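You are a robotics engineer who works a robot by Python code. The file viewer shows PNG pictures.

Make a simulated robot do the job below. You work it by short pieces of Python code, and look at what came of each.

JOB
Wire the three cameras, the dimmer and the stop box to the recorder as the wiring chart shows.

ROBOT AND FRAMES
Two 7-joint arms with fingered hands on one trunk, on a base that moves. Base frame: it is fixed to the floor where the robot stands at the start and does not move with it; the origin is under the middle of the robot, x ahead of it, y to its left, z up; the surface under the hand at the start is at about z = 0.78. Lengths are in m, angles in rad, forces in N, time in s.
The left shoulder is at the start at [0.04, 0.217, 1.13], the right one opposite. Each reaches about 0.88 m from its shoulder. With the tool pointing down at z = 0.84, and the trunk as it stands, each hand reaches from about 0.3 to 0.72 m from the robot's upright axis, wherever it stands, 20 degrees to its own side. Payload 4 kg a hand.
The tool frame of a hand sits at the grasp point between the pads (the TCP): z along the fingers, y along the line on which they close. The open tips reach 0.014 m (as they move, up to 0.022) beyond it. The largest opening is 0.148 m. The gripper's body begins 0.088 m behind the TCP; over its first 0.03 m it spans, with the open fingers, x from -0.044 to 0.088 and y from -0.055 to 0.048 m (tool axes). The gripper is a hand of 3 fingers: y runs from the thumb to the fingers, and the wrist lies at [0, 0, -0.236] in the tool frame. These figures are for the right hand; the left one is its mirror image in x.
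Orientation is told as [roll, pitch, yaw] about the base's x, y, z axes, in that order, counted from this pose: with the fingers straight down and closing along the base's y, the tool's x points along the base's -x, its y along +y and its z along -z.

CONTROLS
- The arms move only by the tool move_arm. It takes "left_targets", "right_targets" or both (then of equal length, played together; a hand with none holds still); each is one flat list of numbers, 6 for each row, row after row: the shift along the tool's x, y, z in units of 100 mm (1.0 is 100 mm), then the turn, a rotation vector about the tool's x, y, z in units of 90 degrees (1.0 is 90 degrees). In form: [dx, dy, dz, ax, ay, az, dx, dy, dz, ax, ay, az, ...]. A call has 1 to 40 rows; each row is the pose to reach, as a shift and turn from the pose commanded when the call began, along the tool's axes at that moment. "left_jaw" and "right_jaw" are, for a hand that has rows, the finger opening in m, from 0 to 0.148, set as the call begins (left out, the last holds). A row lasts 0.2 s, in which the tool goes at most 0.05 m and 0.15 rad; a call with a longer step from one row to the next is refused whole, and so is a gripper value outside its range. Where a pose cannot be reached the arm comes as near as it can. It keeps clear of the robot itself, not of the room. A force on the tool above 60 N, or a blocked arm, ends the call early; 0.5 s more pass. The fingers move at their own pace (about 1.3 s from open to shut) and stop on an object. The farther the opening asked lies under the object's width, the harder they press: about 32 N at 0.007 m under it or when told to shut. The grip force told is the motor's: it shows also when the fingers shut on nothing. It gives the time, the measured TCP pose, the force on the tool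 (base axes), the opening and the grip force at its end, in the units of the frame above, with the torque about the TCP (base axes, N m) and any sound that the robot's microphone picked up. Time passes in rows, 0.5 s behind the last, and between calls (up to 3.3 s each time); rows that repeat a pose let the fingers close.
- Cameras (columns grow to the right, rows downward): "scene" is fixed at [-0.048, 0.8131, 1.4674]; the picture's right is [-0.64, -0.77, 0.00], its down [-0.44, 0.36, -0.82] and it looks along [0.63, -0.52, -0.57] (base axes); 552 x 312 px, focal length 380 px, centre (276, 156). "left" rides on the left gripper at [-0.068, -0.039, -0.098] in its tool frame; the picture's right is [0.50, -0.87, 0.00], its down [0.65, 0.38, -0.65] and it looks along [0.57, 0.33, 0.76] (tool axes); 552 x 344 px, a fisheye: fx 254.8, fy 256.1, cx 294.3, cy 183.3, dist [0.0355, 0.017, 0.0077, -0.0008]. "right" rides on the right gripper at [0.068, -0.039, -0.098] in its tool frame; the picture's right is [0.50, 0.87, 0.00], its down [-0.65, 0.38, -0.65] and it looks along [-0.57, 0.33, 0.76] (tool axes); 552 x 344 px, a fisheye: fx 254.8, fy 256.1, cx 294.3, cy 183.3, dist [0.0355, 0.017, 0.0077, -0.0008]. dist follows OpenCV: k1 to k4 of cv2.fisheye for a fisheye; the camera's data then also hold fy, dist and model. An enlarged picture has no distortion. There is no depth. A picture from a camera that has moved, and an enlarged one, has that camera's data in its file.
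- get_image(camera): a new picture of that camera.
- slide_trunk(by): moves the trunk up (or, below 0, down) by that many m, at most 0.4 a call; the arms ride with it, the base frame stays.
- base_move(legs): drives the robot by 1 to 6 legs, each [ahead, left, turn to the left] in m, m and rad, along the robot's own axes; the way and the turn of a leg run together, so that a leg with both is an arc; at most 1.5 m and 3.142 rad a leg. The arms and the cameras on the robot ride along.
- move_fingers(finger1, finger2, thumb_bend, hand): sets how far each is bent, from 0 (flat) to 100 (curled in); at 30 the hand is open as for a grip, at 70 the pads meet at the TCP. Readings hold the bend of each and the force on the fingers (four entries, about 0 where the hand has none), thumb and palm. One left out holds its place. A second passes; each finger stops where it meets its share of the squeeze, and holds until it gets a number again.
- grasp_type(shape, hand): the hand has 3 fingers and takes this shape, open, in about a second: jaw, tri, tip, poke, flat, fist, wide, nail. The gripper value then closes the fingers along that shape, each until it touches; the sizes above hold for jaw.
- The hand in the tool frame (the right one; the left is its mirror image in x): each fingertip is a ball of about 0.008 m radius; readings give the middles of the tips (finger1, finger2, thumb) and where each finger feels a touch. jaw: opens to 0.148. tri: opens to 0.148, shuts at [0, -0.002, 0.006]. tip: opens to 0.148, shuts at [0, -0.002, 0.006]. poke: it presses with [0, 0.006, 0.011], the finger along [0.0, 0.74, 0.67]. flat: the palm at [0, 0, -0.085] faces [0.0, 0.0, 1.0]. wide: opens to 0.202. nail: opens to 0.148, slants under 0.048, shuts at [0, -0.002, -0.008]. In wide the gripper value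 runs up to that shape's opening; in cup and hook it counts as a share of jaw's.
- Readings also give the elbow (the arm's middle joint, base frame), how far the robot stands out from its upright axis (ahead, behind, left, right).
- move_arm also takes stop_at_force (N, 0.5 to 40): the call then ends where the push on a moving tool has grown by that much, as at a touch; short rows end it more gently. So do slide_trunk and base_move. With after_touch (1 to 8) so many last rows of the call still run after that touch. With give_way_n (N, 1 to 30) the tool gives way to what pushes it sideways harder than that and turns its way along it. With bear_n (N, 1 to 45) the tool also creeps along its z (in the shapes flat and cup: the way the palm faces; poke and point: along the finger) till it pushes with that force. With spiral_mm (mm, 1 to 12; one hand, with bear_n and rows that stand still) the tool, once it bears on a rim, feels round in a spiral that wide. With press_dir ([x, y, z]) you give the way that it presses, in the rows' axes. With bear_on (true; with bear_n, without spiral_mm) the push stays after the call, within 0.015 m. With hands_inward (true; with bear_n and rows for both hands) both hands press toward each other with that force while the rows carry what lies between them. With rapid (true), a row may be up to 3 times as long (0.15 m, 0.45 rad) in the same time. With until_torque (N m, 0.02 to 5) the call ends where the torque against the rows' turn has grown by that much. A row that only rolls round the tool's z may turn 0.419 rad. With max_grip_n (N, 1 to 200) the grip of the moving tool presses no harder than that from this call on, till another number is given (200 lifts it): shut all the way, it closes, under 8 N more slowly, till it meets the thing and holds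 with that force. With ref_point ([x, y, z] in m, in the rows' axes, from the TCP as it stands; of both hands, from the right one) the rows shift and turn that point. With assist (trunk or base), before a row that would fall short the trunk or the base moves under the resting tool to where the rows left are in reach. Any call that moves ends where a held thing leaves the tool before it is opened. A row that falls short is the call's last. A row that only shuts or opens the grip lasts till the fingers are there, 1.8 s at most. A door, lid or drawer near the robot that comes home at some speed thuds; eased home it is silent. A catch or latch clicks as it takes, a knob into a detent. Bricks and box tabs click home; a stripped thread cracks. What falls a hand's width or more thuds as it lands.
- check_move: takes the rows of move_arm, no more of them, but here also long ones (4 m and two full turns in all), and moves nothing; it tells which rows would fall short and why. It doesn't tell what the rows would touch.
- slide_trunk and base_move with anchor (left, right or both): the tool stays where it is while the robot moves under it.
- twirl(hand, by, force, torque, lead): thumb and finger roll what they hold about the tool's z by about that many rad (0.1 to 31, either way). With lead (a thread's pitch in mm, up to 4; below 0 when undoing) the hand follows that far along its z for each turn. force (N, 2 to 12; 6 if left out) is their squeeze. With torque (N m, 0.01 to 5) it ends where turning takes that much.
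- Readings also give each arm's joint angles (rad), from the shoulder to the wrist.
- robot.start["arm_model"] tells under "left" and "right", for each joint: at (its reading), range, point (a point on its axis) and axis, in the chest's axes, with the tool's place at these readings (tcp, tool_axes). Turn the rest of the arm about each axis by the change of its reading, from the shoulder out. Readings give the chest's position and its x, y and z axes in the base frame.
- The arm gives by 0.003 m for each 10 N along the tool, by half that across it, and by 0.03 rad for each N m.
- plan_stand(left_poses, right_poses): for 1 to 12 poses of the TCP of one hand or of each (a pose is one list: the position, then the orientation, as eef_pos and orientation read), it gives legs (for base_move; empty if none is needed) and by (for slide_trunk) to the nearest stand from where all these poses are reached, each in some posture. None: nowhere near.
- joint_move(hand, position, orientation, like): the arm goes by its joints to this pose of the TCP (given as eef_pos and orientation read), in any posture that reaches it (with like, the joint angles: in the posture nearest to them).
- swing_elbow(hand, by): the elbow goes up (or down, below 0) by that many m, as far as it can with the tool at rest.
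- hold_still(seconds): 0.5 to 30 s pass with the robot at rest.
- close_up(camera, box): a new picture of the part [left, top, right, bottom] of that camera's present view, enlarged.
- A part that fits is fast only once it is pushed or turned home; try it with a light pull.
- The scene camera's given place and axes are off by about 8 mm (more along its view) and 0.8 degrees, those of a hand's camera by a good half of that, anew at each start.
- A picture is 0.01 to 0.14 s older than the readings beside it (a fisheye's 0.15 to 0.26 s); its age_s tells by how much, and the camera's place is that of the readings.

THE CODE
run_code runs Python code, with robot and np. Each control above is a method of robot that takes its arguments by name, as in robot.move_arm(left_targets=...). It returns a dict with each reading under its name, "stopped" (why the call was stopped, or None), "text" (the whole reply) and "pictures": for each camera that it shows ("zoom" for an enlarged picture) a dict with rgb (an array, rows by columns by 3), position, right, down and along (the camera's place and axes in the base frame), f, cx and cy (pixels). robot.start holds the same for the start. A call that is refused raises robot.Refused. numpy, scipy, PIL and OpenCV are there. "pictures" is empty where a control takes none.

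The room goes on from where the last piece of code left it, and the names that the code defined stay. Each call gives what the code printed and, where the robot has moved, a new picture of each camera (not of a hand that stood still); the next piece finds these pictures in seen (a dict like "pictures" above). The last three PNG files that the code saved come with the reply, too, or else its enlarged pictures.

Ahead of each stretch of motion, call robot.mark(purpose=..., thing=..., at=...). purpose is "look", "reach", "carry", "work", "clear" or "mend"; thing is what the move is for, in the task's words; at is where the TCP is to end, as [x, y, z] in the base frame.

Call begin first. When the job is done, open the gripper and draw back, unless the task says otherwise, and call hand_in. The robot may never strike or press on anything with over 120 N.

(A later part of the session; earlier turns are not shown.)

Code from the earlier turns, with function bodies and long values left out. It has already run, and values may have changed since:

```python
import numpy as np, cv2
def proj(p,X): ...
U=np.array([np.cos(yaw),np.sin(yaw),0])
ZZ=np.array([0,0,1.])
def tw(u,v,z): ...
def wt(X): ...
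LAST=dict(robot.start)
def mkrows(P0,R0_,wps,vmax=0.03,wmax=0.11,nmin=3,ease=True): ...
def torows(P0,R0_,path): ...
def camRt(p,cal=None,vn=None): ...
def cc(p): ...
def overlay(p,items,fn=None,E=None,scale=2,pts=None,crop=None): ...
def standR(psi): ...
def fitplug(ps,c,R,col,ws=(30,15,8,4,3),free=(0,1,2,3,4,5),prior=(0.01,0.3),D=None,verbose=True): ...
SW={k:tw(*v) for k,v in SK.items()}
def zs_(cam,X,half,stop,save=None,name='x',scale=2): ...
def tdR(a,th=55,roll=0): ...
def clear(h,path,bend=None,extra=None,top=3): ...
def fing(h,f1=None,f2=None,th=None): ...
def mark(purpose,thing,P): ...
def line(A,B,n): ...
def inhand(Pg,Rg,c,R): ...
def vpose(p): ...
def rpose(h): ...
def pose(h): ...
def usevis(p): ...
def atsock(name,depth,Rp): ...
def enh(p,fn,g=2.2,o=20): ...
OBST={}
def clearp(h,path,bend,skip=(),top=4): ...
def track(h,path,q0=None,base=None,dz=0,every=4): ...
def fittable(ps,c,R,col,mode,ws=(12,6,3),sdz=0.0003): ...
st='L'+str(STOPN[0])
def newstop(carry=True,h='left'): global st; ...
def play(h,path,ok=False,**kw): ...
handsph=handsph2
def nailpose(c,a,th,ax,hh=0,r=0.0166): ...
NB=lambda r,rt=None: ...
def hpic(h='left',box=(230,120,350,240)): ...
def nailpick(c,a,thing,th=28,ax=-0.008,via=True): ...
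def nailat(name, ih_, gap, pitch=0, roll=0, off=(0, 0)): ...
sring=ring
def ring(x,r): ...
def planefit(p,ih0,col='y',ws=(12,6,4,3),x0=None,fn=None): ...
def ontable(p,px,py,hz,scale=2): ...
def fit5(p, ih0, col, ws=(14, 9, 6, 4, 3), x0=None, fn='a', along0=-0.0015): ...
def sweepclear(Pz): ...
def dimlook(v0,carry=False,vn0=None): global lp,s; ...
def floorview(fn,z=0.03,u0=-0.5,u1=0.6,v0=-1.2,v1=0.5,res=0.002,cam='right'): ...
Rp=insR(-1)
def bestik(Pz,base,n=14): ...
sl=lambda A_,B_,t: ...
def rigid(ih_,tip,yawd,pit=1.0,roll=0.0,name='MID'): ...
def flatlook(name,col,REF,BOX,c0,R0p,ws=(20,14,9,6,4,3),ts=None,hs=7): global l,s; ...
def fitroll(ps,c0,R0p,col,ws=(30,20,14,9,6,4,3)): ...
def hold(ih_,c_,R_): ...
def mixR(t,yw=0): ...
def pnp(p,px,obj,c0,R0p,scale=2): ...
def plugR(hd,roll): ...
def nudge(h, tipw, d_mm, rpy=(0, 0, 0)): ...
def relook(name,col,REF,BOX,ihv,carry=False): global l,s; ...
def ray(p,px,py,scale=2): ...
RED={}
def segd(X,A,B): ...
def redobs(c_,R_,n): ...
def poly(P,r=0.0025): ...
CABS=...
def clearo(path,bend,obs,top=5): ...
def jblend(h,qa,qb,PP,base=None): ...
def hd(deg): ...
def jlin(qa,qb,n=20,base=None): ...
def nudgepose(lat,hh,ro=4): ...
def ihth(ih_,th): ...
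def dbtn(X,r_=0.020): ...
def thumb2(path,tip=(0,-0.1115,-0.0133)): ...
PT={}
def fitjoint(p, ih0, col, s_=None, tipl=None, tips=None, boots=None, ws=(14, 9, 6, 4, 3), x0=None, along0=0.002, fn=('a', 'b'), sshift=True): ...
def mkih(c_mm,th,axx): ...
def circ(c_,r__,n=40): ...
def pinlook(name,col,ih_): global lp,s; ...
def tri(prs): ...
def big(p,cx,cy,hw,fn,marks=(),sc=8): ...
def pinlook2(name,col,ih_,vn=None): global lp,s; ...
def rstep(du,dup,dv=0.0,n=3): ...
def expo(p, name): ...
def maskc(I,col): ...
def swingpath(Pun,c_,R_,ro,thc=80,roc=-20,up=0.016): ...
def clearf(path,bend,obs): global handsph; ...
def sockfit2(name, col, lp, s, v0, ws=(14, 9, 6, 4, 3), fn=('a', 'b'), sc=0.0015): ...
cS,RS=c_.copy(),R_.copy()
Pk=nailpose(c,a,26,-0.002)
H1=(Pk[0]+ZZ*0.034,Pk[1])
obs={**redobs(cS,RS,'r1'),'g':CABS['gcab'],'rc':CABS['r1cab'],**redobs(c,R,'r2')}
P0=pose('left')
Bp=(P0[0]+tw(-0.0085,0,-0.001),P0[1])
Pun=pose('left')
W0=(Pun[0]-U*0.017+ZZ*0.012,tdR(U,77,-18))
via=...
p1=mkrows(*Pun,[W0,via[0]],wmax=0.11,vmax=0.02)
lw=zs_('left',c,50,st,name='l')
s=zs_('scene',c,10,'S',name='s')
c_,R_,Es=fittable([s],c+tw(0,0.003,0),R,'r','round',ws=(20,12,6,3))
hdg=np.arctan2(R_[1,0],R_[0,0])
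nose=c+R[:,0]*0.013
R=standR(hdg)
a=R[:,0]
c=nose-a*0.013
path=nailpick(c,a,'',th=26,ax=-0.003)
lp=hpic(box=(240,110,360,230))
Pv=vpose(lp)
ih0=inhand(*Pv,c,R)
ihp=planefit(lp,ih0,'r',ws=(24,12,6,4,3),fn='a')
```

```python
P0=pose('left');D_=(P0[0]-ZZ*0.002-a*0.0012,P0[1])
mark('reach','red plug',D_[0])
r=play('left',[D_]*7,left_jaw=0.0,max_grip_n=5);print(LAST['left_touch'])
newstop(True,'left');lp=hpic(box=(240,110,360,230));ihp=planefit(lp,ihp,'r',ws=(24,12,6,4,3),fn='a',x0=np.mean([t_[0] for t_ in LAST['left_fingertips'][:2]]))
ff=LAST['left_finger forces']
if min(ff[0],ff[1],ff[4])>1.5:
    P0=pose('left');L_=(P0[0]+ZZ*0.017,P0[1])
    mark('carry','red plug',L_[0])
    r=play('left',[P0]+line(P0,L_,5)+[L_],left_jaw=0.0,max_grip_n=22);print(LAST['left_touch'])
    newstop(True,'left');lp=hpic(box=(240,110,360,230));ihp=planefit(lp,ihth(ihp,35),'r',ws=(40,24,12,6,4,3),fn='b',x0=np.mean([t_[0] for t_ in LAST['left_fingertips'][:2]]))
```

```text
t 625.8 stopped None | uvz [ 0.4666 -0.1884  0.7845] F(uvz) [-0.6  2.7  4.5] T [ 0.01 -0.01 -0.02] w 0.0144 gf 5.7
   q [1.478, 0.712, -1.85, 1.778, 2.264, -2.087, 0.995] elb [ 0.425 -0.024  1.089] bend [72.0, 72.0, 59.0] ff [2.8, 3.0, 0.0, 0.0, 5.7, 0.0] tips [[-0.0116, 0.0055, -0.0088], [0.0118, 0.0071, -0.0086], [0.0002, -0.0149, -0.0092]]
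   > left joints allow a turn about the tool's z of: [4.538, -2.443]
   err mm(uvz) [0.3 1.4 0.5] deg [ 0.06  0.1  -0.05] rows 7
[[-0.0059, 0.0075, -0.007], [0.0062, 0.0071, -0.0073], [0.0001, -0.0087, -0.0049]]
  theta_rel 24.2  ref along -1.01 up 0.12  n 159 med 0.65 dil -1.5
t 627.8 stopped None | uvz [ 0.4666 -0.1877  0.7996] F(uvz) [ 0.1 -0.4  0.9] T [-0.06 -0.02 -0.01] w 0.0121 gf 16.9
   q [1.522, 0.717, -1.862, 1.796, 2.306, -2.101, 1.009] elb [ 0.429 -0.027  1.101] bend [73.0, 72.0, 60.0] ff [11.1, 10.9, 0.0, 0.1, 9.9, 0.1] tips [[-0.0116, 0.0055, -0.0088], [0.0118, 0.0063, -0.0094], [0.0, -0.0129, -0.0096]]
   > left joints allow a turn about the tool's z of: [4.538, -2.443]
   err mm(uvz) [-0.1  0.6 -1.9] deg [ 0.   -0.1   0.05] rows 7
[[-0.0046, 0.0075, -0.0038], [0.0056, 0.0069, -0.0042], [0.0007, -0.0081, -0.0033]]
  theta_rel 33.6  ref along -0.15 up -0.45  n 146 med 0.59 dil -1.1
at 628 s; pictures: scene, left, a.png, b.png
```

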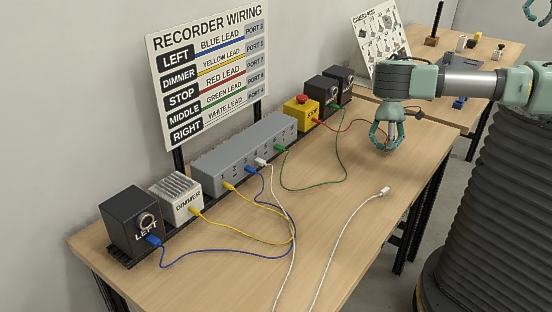

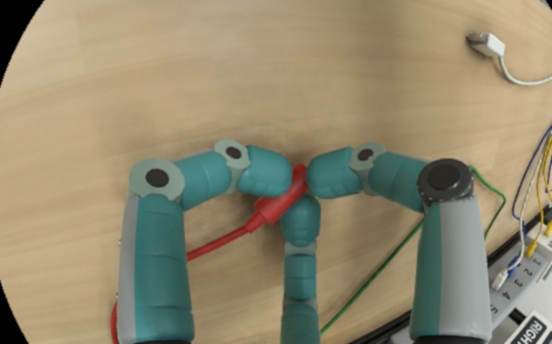

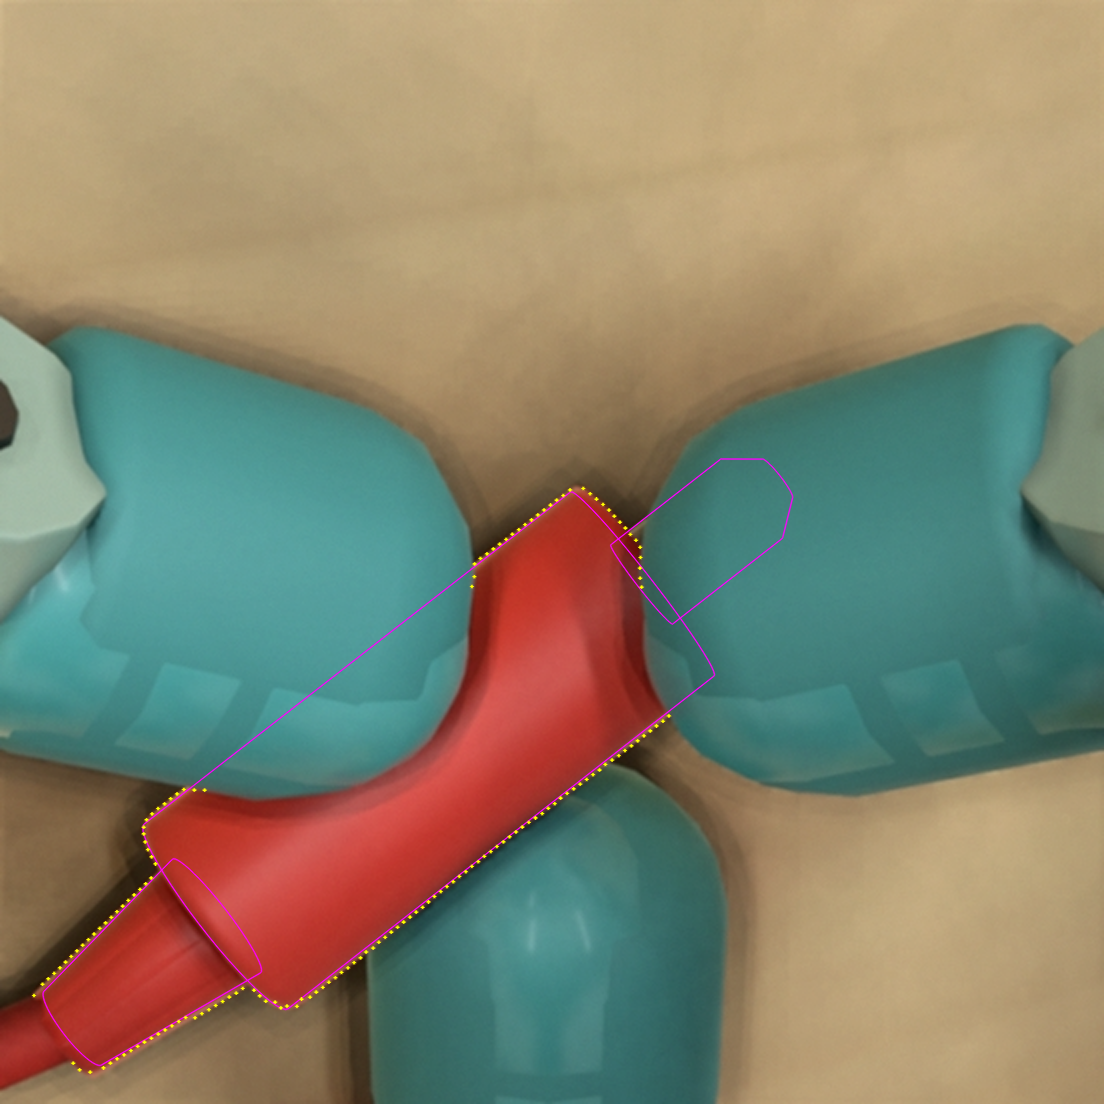

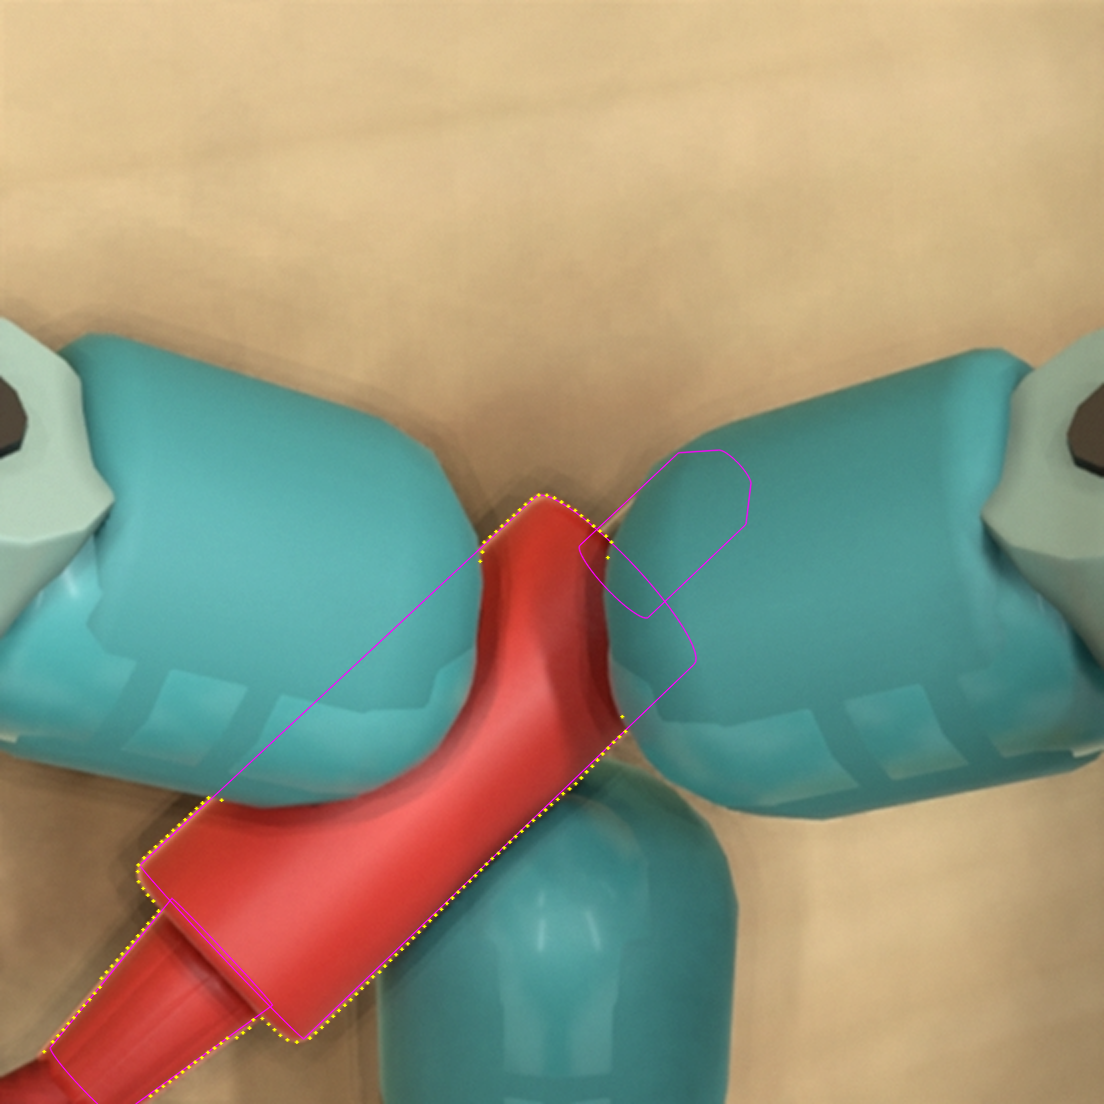

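```python
OBST.clear();OBST['g1']=atsock(6,0.0094,Rp)
CABS['g1cab']=poly([(0.68,0.051,0.834),(0.668,0.048,0.836),(0.66,0.06,0.825),(0.645,0.10,0.80),(0.62,0.14,0.783)])
obs={'g':CABS['gcab'],'g1c':CABS['g1cab'],'rc':CABS['r1cab']}
for th_ in (31,35):
  ih_=ihth(ihp,th_)
  for ro in (22,28,34):
    pp=[nailat(7,ih_,g,2,ro) for g in np.arange(0.05,-0.0121,-0.004)];print(th_,ro,thumb2(pp)[:2])
    hs=handsph;handsph=lambda h_,b_,*k:[s_ for s_ in hs(h_,b_) if s_[0][:2]!='th']
    try: clearp('left',pp[-5:],NB(0.012));clearp('left',pp[-3:-2],[50,50,30])
    finally: handsph=hs
ro=28;P0=pose('left');Pz=nailat(7,ihth(ihp,34),0.07,2,ro,off=(0,0.03));print(sweepclear(Pz),wt(Pz[0]))
W1=(P0[0]+tw(0.004,0.004,0.035),tdR(hd(112),26,-2));W2=(tw(0.525,-0.125,0.865),tdR(hd(62),28,0));W3=(tw(0.59,-0.035,0.87),tdR(hd(18),33,16))
path=mkrows(*P0,[W1,W2,W3,Pz],wmax=0.11);print(len(path));q_=track('left',path,every=4);track('left',line(Pz,nailat(7,ihp,0,2,ro),3),q0=q_)
print(robot.check_move(left_targets=torows(*P0,path))['text'][:200])
```

```text
31 22 [('rec', np.float64(12.8)), ('chart', np.float64(43.1))]
   plugs mm: [('g1', 1.6, 'f1dip', 4)]
   clearance mm: [('rec', np.float64(5.4), 'f2tip', 4), ('rail', np.float64(26.4), 'f2tip', 4), ('table', np.float64(36.5), 'f2dip', 0)]
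   plugs mm: [('g1', -8.0, 'f1ball', 0)]
   clearance mm: [('table', np.float64(14.0), 'f2tip', 0), ('rec', np.float64(20.3), 'f2ball', 0), ('rail', np.float64(26.2), 'f2ball', 0)]
31 28 [('rec', np.float64(9.8)), ('chart', np.float64(43.0))]
   plugs mm: [('g1', 4.3, 'f1dip', 4)]
   clearance mm: [('rec', np.float64(5.4), 'f2tip', 4), ('rail', np.float64(25.3), 'f2dist', 4), ('table', np.float64(33.6), 'f2dip', 0)]
   plugs mm: [('g1', -8.0, 'f1ball', 0)]
   clearance mm: [('table', np.float64(10.9), 'f2tip', 0), ('rec', np.float64(20.3), 'f2ball', 0), ('rail', np.float64(26.0), 'f2ball', 0)]
31 34 [('rec', np.float64(6.1)), ('chart', np.float64(42.8))]
   plugs mm: [('g1', 7.2, 'f1dip', 4)]
   clearance mm: [('rec', np.float64(5.3), 'f2tip', 4), ('rail', np.float64(24.0), 'f2dist', 4), ('table', np.float64(30.9), 'f2dip', 0)]
   plugs mm: [('g1', -7.5, 'f1ball', 0)]
   clearance mm: [('table', np.float64(8.3), 'f2tip', 0), ('rec', np.float64(20.6), 'f2ball', 0), ('rail', np.float64(26.0), 'f2ball', 0)]
35 22 [('rec', np.float64(18.8)), ('chart', np.float64(48.2))]
   plugs mm: [('g1', 0.9, 'f1dip', 4)]
   clearance mm: [('rec', np.float64(5.4), 'f2tip', 4), ('rail', np.float64(26.4), 'f2dist', 4), ('table', np.float64(35.7), 'f2dip', 0)]
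   plugs mm: [('g1', -8.7, 'f1dist', 0)]
   clearance mm: [('table', np.float64(13.6), 'f2tip', 0), ('rec', np.float64(19.0), 'f2ball', 0), ('rail', np.float64(24.8), 'f2ball', 0)]
35 28 [('rec', np.float64(15.5)), ('chart', np.float64(48.1))]
   plugs mm: [('g1', 3.5, 'f1dip', 4)]
   clearance mm: [('rec', np.float64(5.3), 'f2tip', 4), ('rail', np.float64(25.0), 'f2dist', 4), ('table', np.float64(32.9), 'f2dip', 0)]
   plugs mm: [('g1', -8.0, 'f1ball', 0)]
   clearance mm: [('table', np.float64(10.5), 'f2tip', 0), ('rec', np.float64(19.1), 'f2ball', 0), ('rail', np.float64(24.7), 'f2ball', 0)]
35 34 [('rec', np.float64(11.5)), ('chart', np.float64(47.9))]
   plugs mm: [('g1', 6.4, 'f1dip', 4)]
   clearance mm: [('rec', np.float64(5.3), 'f2tip', 4), ('rail', np.float64(23.8), 'f2dist', 4), ('table', np.float64(30.2), 'f2dip', 0)]
   plugs mm: [('g1', -7.8, 'f1ball', 0)]
   clearance mm: [('table', np.float64(7.9), 'f2tip', 0), ('rec', np.float64(19.3), 'f2ball', 0), ('rail', np.float64(24.6), 'f2ball', 0)]
(18.5, 'rec', -0.082) [0.6351 0.0075 0.8639]
24
    3 [ 1.59  0.73 -1.86  1.9   2.29 -2.21  0.9 ] elb [ 0.42 -0.02  1.13] m 0.57 dq 0.05
    7 [ 1.55  0.83 -1.76  2.02  2.15 -2.32  0.56] elb [0.41 0.01 1.12] m 0.49 dq 0.11
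    11 [ 1.43  0.95 -1.59  2.05  1.97 -2.34  0.03] elb [0.38 0.05 1.1 ] m 0.47 dq 0.14
    15 [ 1.31  1.07 -1.44  2.04  1.72 -2.25 -0.62] elb [0.35 0.08 1.08] m 0.48 dq 0.17
    19 [ 1.22  1.17 -1.37  1.98  1.39 -1.98 -1.31] elb [0.32 0.11 1.08] m 0.53 dq 0.16
    23 [ 1.17  1.21 -1.39  1.9   1.13 -1.73 -1.71] elb [0.31 0.12 1.08] m 0.61 dq 0.04
    2 [ 1.17  1.05 -1.39  1.56  1.04 -1.54 -1.9 ] elb [0.35 0.08 1.06] m 0.95 dq 0.12
every row is in reach
left fingertips at the last pose, as now bent (base frame): [[0.602, 0.16, 0.871], [0.608, 0.14, 0.86], [0.621, 0.149, 0.876]]
at 628 s; pictures: scene
```

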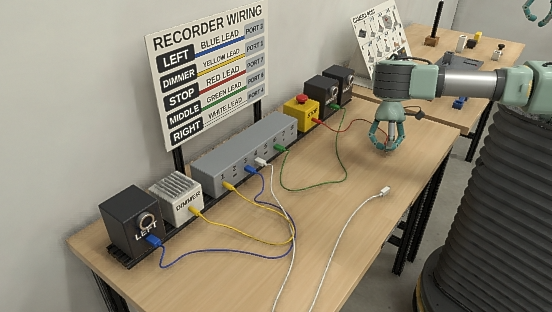

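```python
ro=33;Pz=nailat(7,ihth(ihp,34),0.07,2,ro,off=(0,0.03));print(sweepclear(Pz))
path=mkrows(*P0,[W1,W2,W3,Pz],wmax=0.11)
mark('carry','red plug',Pz[0])
r=play('left',path,left_jaw=0.0,max_grip_n=22);print(LAST['left_touch'])
newstop(False,'left');lp=hpic(box=(240,110,360,230));ihp2=planefit(lp,ihp,'r',ws=(40,24,12,6,4,3),fn='a',x0=np.mean([t_[0] for t_ in LAST['left_fingertips'][:2]]))
print(sweepclear(rpose('left')))
```

```text
(17.0, 'rec', -0.082)
t 633.2 stopped None | uvz [0.6356 0.0066 0.863 ] F(uvz) [-0.2 -0.4  0.3] T [-0.   -0.01 -0.02] w 0.0113 gf 21.7
   q [1.114, 1.182, -1.316, 1.923, 1.115, -1.869, -1.689] elb [0.314 0.111 1.057] bend [73.0, 73.0, 61.0] ff [19.1, 20.0, 0.0, 0.0, 15.6, 0.0] tips [[-0.0118, 0.0063, -0.0089], [0.0118, 0.0063, -0.0094], [0.0002, -0.0122, -0.0101]]
   > left joints allow a turn about the tool's z of: [1.396, -6.283]
   err mm(uvz) [ 1.2 -1.2  0.4] deg [ 0.11  0.06 -0.12] rows 24
[[-0.0056, 0.0078, -0.0039], [0.0058, 0.0082, -0.0037], [-0.0005, -0.0061, -0.003]]
  theta_rel 36.5  ref along 1.97 up -0.91  n 143 med 0.50 dil -0.2
(16.2, 'rec', -0.082)
at 633 s; pictures: scene, left, a.png
```

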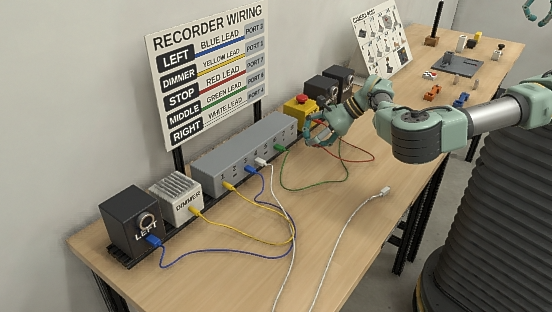

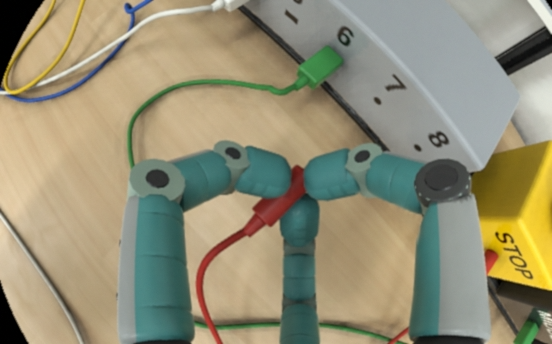

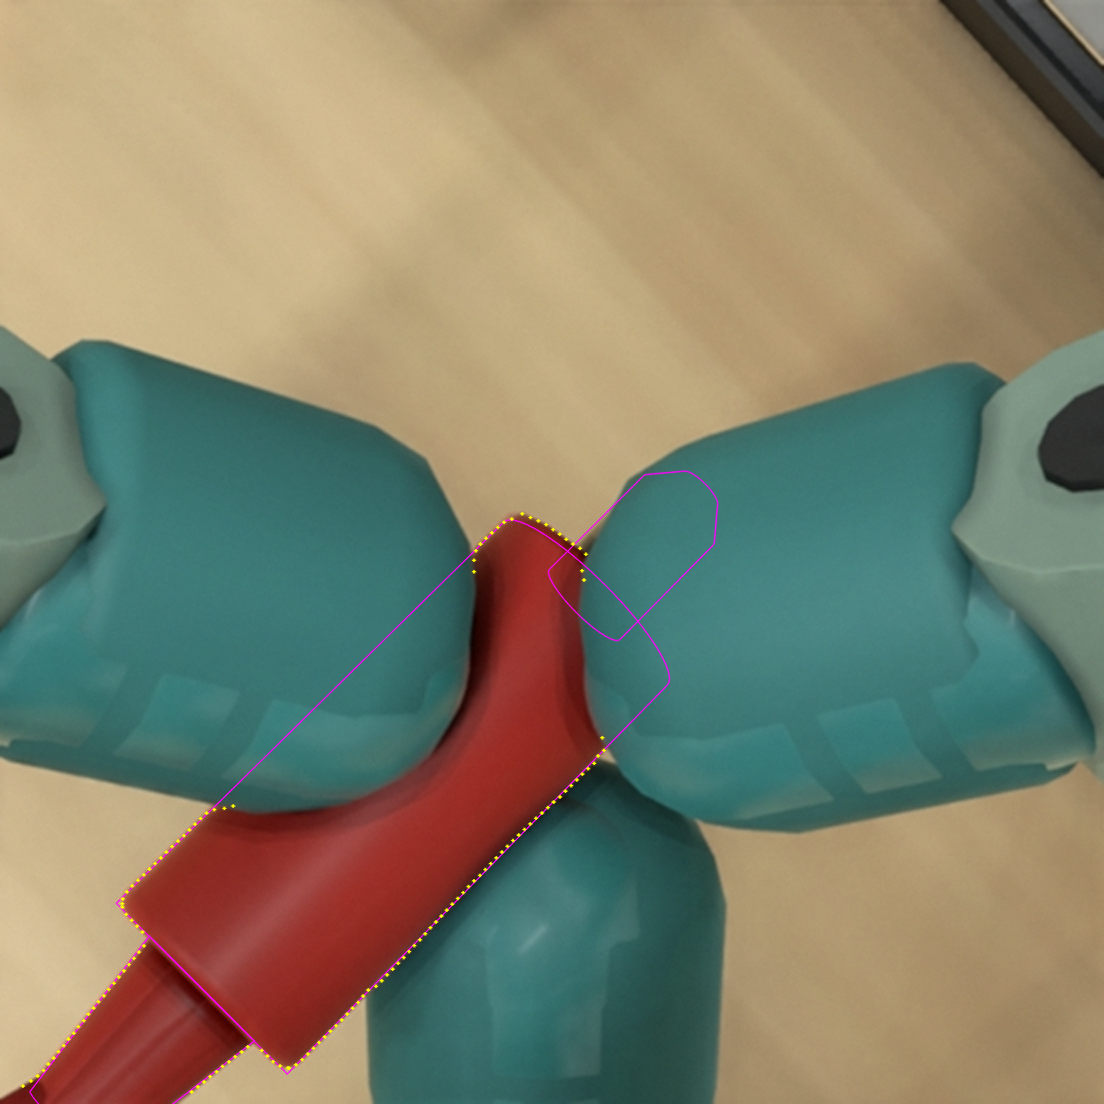

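```python
mark('carry','red plug',Pz[0])
r=fing('left',th=0)
if LAST['left_bend'][2]>6: r=fing('left',th=0)
print(LAST['left_touch'])
newstop(False,'left');lp=hpic(box=(240,110,360,230))
Pv=vpose(lp);o,C=camRt(lp)
for th_ in (30,34,38):
    i_=ihth(ihp2,th_);ih=fit5(lp,i_,'r',ws=(20,14,9,6,4,3),fn=None,along0=0.002)
ih=fit5(lp,ihth(ihp2,34),'r',ws=(20,14,9,6,4,3),fn='a',along0=0.002)
c_,R_=Pv[0]+Pv[1]@ih[0],Pv[1]@ih[1]
s=zs_('scene',c_,10,'S',name='s');overlay(enh(s,None,1.6,5),[(c_,R_,'r')],'b')
```

```text
t 634.5 stopped None | uvz [0.6354 0.0066 0.863 ] F(uvz) [ 0.7 -0.4 -0.5] T [-0.03  0.03  0.02] w 0.0671 gf 11.5
   q [1.114, 1.182, -1.316, 1.925, 1.115, -1.869, -1.688] elb [0.314 0.111 1.057] bend [73.0, 73.0, 35.0] ff [11.7, 12.1, 0.0, 0.1, 0.1, 0.0] tips [[-0.0111, 0.0042, -0.0097], [0.0119, 0.0034, -0.0095], [0.0003, -0.0769, -0.003]]
t 635.4 stopped None | uvz [0.6354 0.0066 0.863 ] F(uvz) [-1.   1.3  0.4] T [-0.02  0.    0.02] w 0.0984 gf 12.3
   q [1.114, 1.182, -1.316, 1.925, 1.115, -1.869, -1.688] elb [0.314 0.111 1.057] bend [74.0, 73.0, 0.0] ff [11.5, 12.1, 0.0, 0.1, 0.0, 0.0] tips [[-0.0111, 0.0042, -0.0097], [0.0119, 0.0034, -0.0095], [-0.0002, -0.1094, -0.0121]]
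[[-0.0056, 0.0053, -0.0069], [0.0062, 0.0045, -0.0072], None]
  theta_rel 41.7 axis.x 0.121 balls along -0.26 up 3.90  n 171 med 0.59 dil 0.4 centre [ 0.2  6.2 -6.5] pin tip [  3.1 -11.7   9.4]
  theta_rel 39.8 axis.x 0.089 balls along -0.20 up 4.17  n 169 med 0.73 dil -0.1 centre [ 0.2  6.3 -6.2] pin tip [  2.4 -12.1   9.1]
  theta_rel 41.9 axis.x 0.116 balls along -0.30 up 4.05  n 171 med 0.70 dil 0.1 centre [ 0.2  6.3 -6.3] pin tip [  3.  -11.5   9.6]
  theta_rel 39.8 axis.x 0.089 balls along -0.20 up 4.17  n 169 med 0.73 dil -0.1 centre [ 0.2  6.3 -6.2] pin tip [  2.4 -12.1   9.1]
at 635 s; pictures: scene, left, a.png, b.png
```

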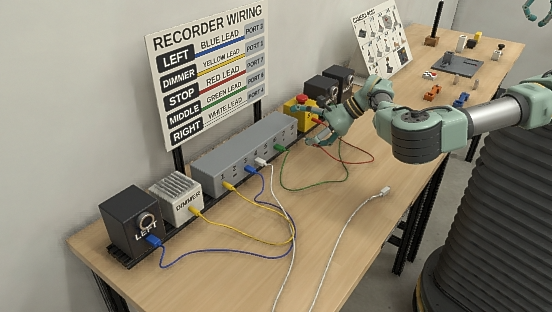

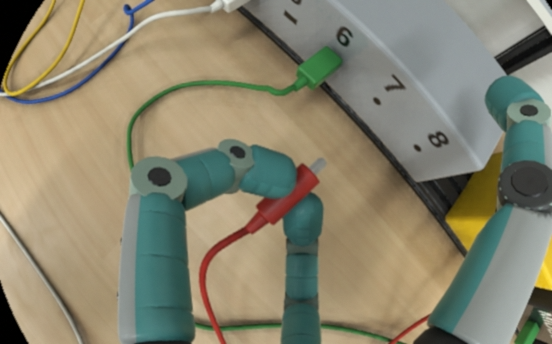

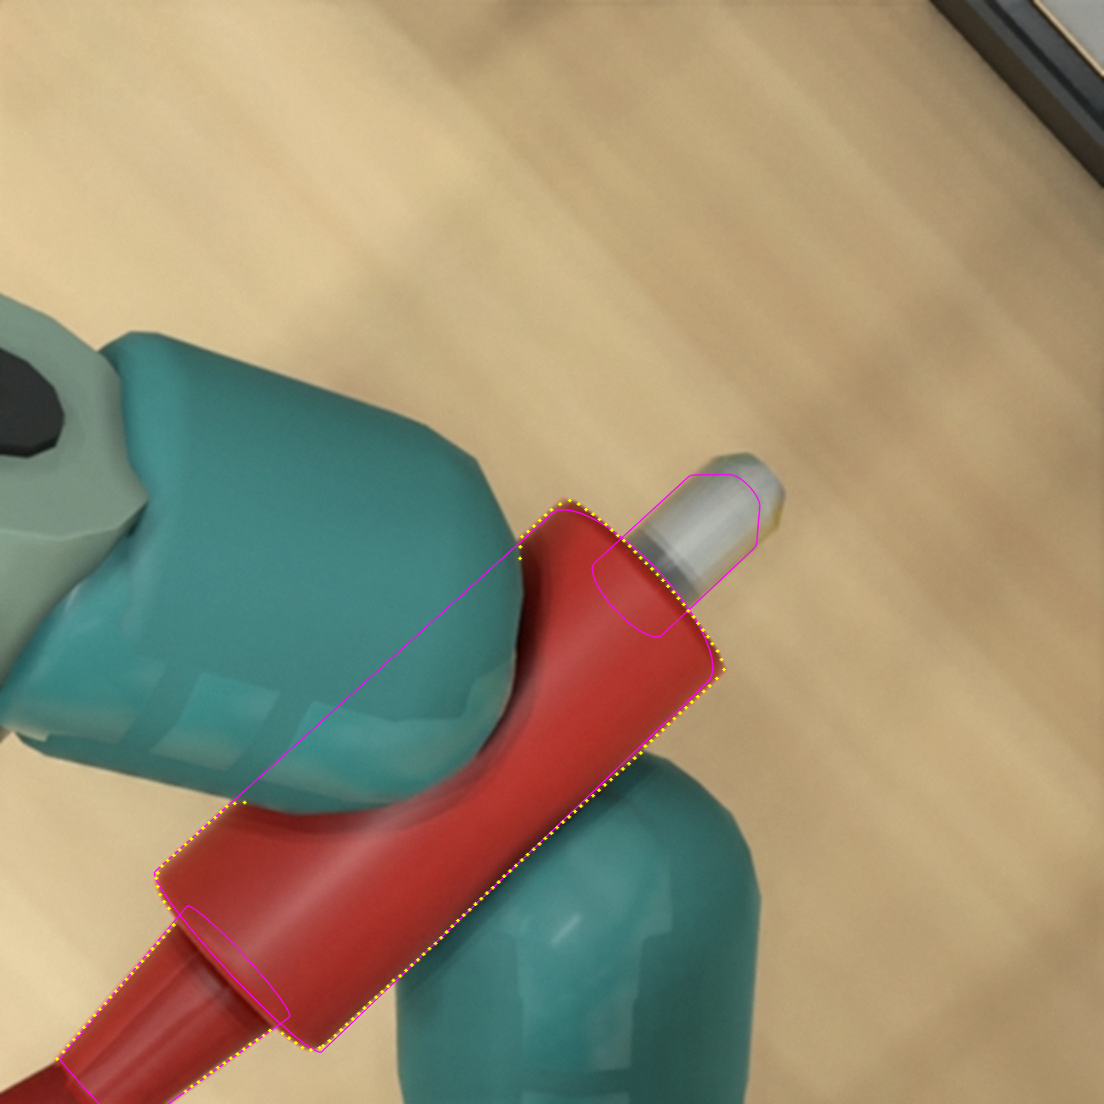

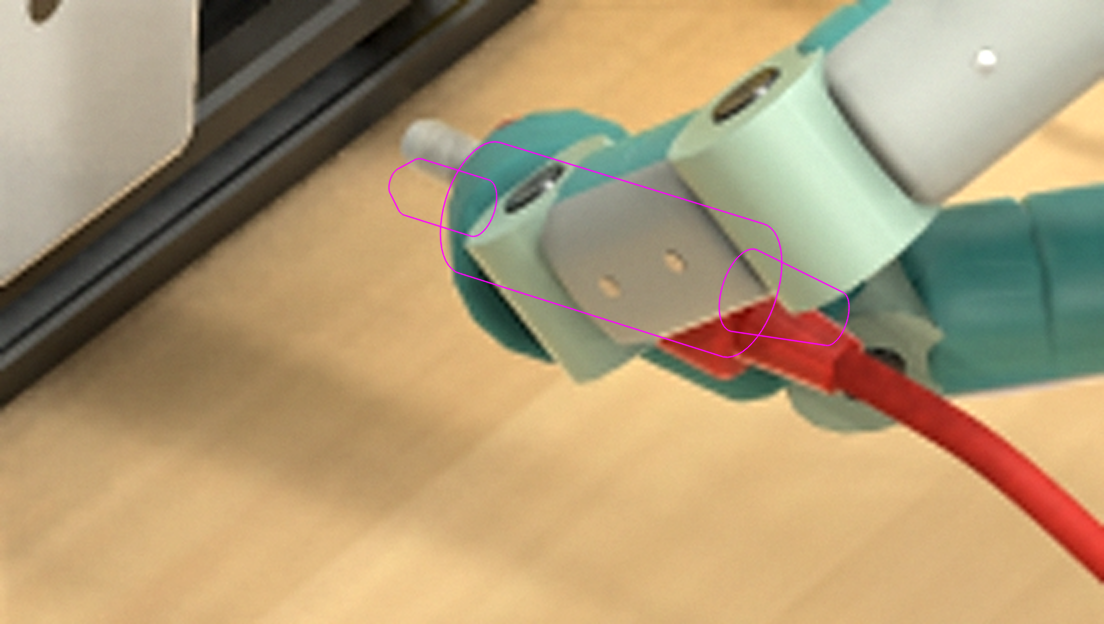

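```python
for th_,axx in ((27,-0.04),(30,-0.02),(33,0.01)):
    i_=mkih((0.4,6.2,-6.0),th_,axx);c0=Pv[0]+Pv[1]@i_[0]
    c_,R_,Es=fitplug([lp],c0,Pv[1]@i_[1],'r',ws=(14,9,6,5,5),prior=(0.003,0.03),free=(0,1,2,4,5))
    i2=inhand(*Pv,c_,R_);ax=i2[1][:,0];sl_=proj(cc(s),np.array([c_+R_[:,0]*0.0241,c_-R_[:,0]*0.0246]))*2;dd=sl_[1]-sl_[0]
    print(th_,(i2[0]*1000).round(1),ax.round(3),'theta %.1f'%np.degrees(np.arctan2(ax[2],-ax[1])),'scene vec',dd.round(0),'real [440,228]','pin px',(proj(cc(lp),c_+R_[:,0]*0.0241)[0]*2).round(0))
    if th_==30: overlay(enh(lp,None,1.3,5),[(c_,R_,'r')],'a',Es[0]);overlay(enh(s,None,1.6,5),[(c_,R_,'r')],'b')
```

```text
fit n [175] med px 0.59 sd(mm,deg) [0.05 0.29 0.2  0.46 0.71]
27 [-0.5  5.6 -7. ] [-0.028 -0.872  0.489] theta 29.3 scene vec [429. 232.] real [440,228] pin px [773. 471.]
  fit n [174] med px 0.46 sd(mm,deg) [0.04 0.23 0.15 0.4  0.62]
30 [-0.7  5.6 -7.4] [-0.028 -0.87   0.492] theta 29.5 scene vec [430. 231.] real [440,228] pin px [772. 470.]
  fit n [176] med px 0.33 sd(mm,deg) [0.05 0.26 0.17 0.66 0.98]
33 [-0.6  5.7 -7.3] [-0.002 -0.846  0.533] theta 32.2 scene vec [434. 207.] real [440,228] pin px [764. 473.]
at 635 s; pictures: a.png, b.png
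```

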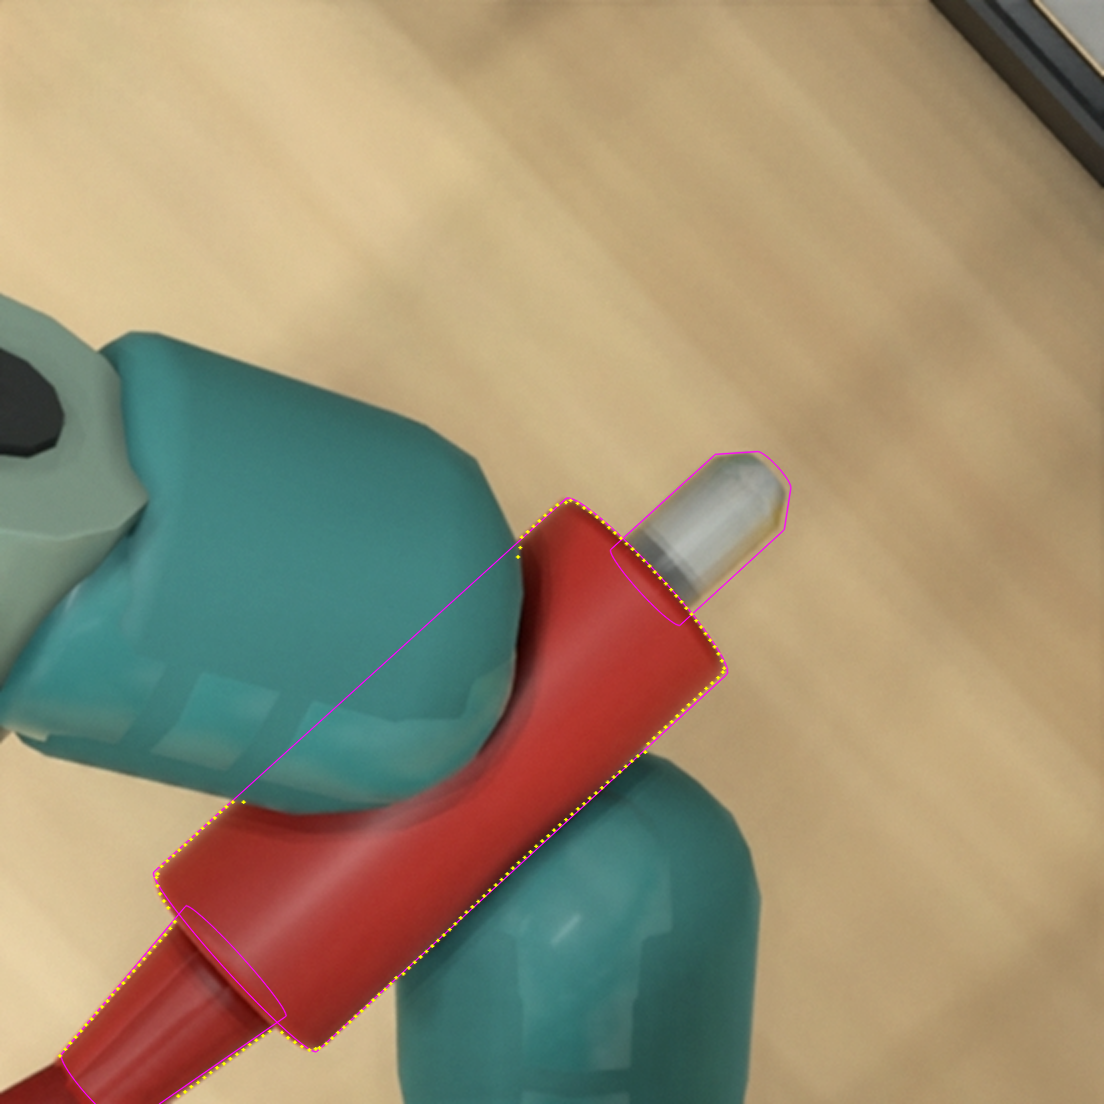

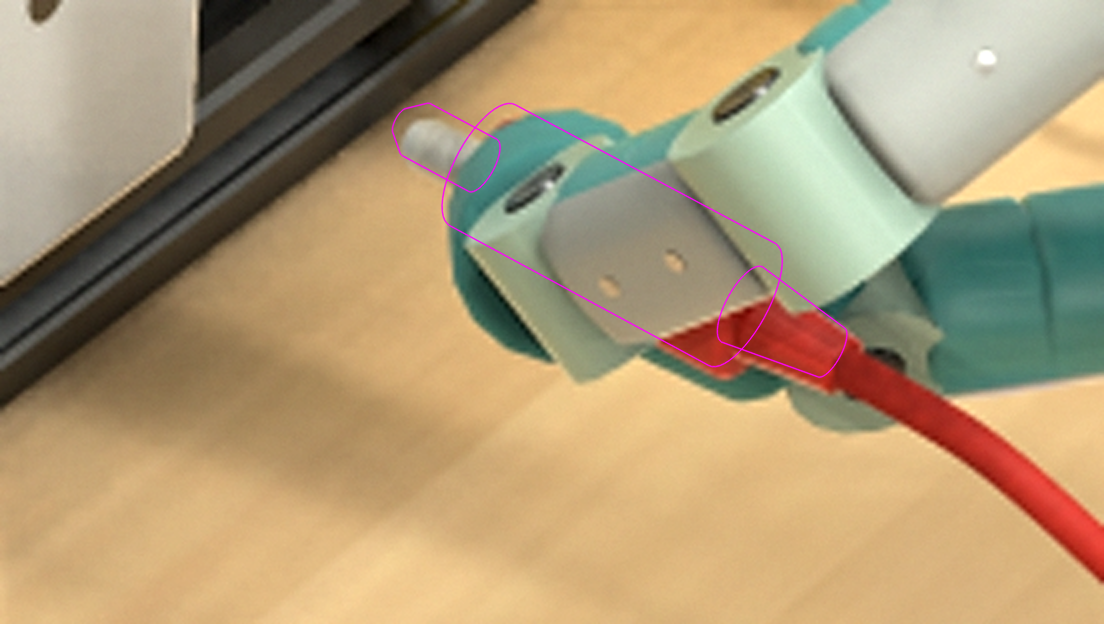

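```python
ih=mkih((0.3,6.2,-6.2),30.2,-0.02);ro=31;P0=pose('left')
Pi=nailat(7,ih,0.0075,2.5,ro);M=nailat(7,ih,0.028,2.5,ro,off=(-0.001,0.010))
path=mkrows(*P0,[M,Pi],vmax=0.012);print(thumb2(path+[nailat(7,ih,g,2.5,ro) for g in (0,-0.004,-0.008)]))
hs=handsph;handsph=lambda h_,b_,*k:[s_ for s_ in hs(h_,b_) if s_[0][:2]!='th']
try:
    clearp('left',path+[nailat(7,ih,g,2.5,ro) for g in (0,-0.008)],NB(0.012))
    for b_ in (60,62,64): clearp('left',[nailat(7,ih,-0.005,2.5,ro)],[b_,55,30])
finally: handsph=hs
mark('carry','red plug',Pi[0])
r=play('left',path+[Pi]*3);print(LAST['left_touch'])
c_,R_=pinlook(7,'r',ih)
```

```text
[('rec', np.float64(5.1)), ('chart', np.float64(44.7)), ('stop', np.float64(64.5))]
   plugs mm: [('g1', 3.9, 'f1dip', 8)]
   clearance mm: [('rec', np.float64(7.8), 'f2tip', 8), ('rail', np.float64(25.3), 'f2tip', 8), ('table', np.float64(30.8), 'f2dip', 6)]
   plugs mm: [('g1', -3.8, 'f1dist', 0)]
   clearance mm: [('rec', np.float64(10.6), 'f1ball', 0), ('table', np.float64(14.3), 'f2tip', 0), ('rail', np.float64(20.1), 'f2ball', 0)]
   plugs mm: [('g1', -1.4, 'f1dist', 0)]
   clearance mm: [('rec', np.float64(9.2), 'f1ball', 0), ('table', np.float64(14.3), 'f2tip', 0), ('rail', np.float64(20.1), 'f2ball', 0)]
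   plugs mm: [('g1', 0.5, 'f1dip', 0)]
   clearance mm: [('rec', np.float64(7.9), 'f1ball', 0), ('table', np.float64(14.3), 'f2tip', 0), ('rail', np.float64(20.1), 'f2ball', 0)]
t 637.7 stopped None | uvz [0.6963 0.0096 0.8318] F(uvz) [-0.1 -0.1 -0.1] T [-0.02  0.01 -0.01] w 0.1013 gf 11.7
   q [1.129, 1.042, -1.3, 1.585, 1.094, -1.686, -1.911] elb [0.351 0.08  1.044] bend [74.0, 73.0, 8.0] ff [11.5, 11.9, 0.0, 0.0, 0.1, 0.0] tips [[-0.0111, 0.0042, -0.0097], [0.0119, 0.0034, -0.0095], [-0.0002, -0.1115, -0.0137]]
   > left joints allow a turn about the tool's z of: [1.047, -6.283]
   err mm(uvz) [-0.9  1.   0.1] deg [-0.11  0.02  0.1 ] rows 10
[[-0.0063, 0.0045, -0.0074], [0.0056, 0.0045, -0.0073], None]
  s 7 [ 2.5 -9.4]
  loc L192 [-0.1  0.4  0.1] [-0.04 -0.01  0.01] res 0.1
tip - socket (u,v,z) mm [-8.89  1.36 -2.19]  roll/pitch/yaw deg [0. 0. 0.]
  axis [ 0.9992 -0.001   0.0396]
at 638 s; pictures: scene, left, a.png, b.png
```

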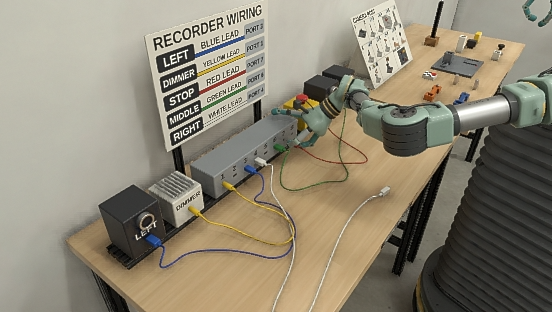

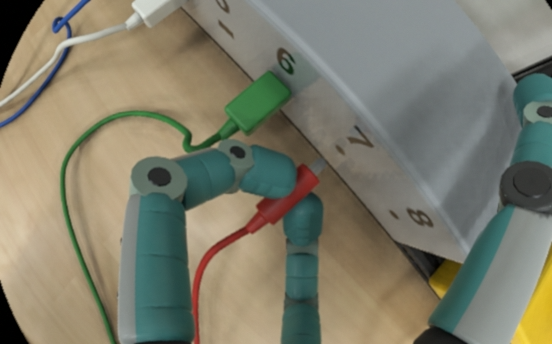

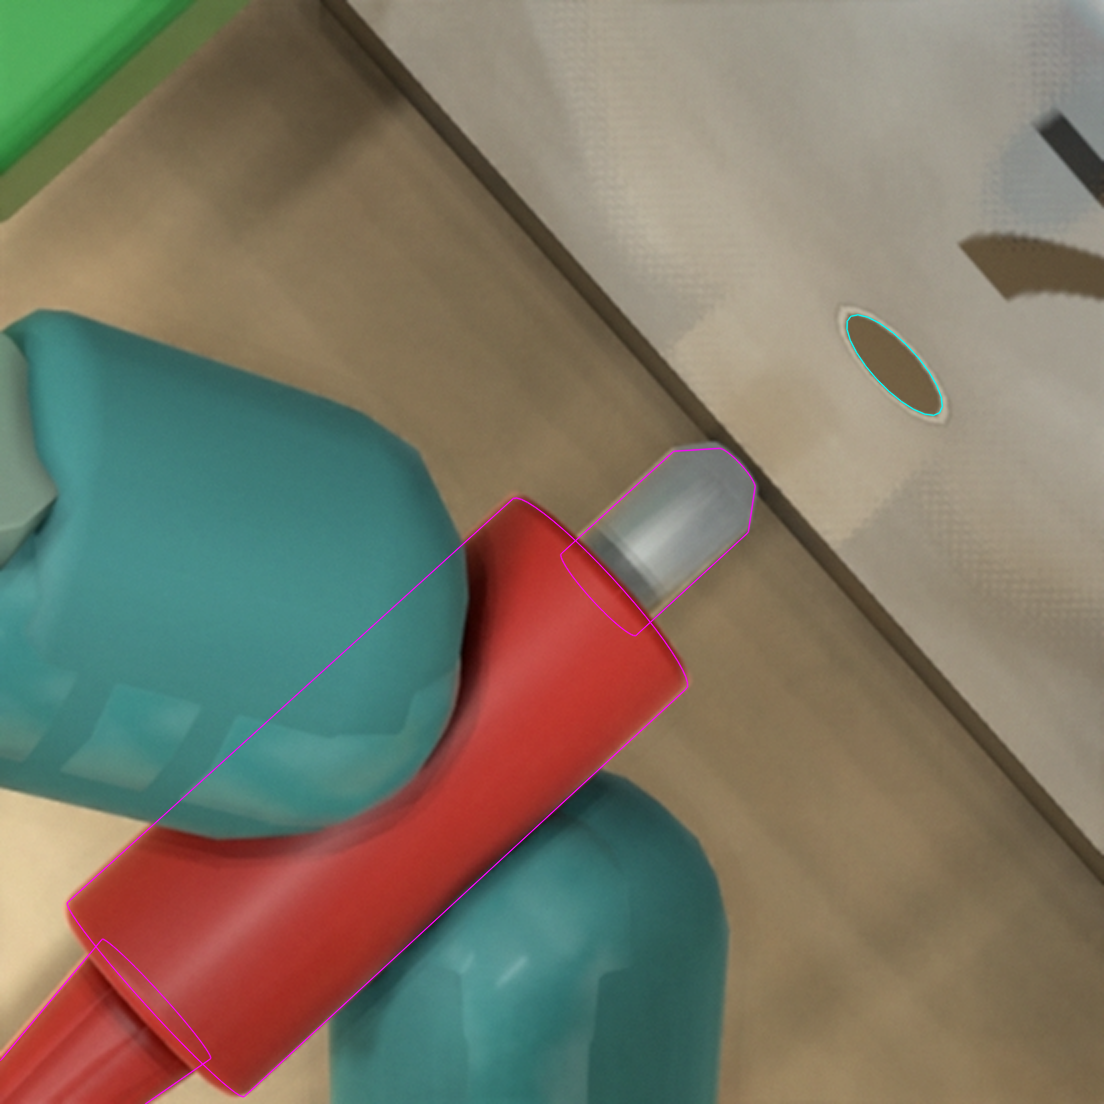

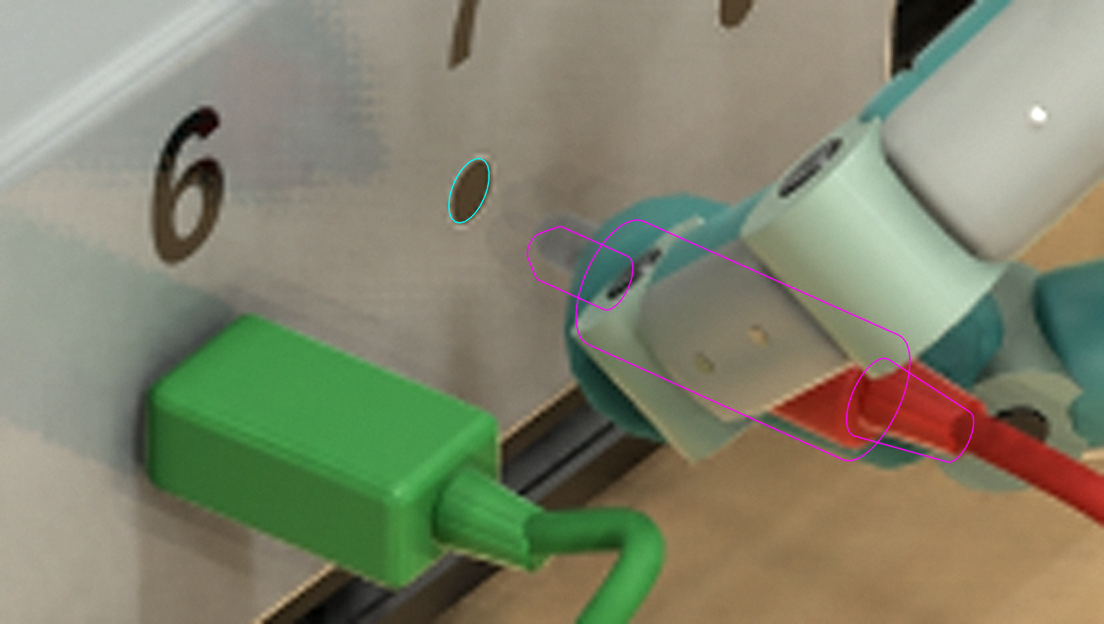

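```python
tipm=c_+R_[:,0]*0.0241
print('model px',proj(cc(lp),tipm)*2+0.5,proj(cc(s),tipm)*2+0.5,'socket',proj(cc(s),SW[7])*2+0.5,proj(cc(lp),SW[7])*2+0.5)
big(s,520,220,50,'a',[tipm,sring(7)],sc=10)
X,e=tri([(lp,(736,464)),(s,(544,233))]);print((wt(X-SW[7])*1000).round(2),e)
```

```text
model px [[735.4795 468.4528]] [[535.3227 246.439 ]] socket [[468.5407 190.2134]] [[893.578  364.9617]]
a origin(2x px) 420 120 factor 5.0
[-9.6   1.53 -0.21] [0.34, 0.34]
at 638 s; pictures: a.png
```

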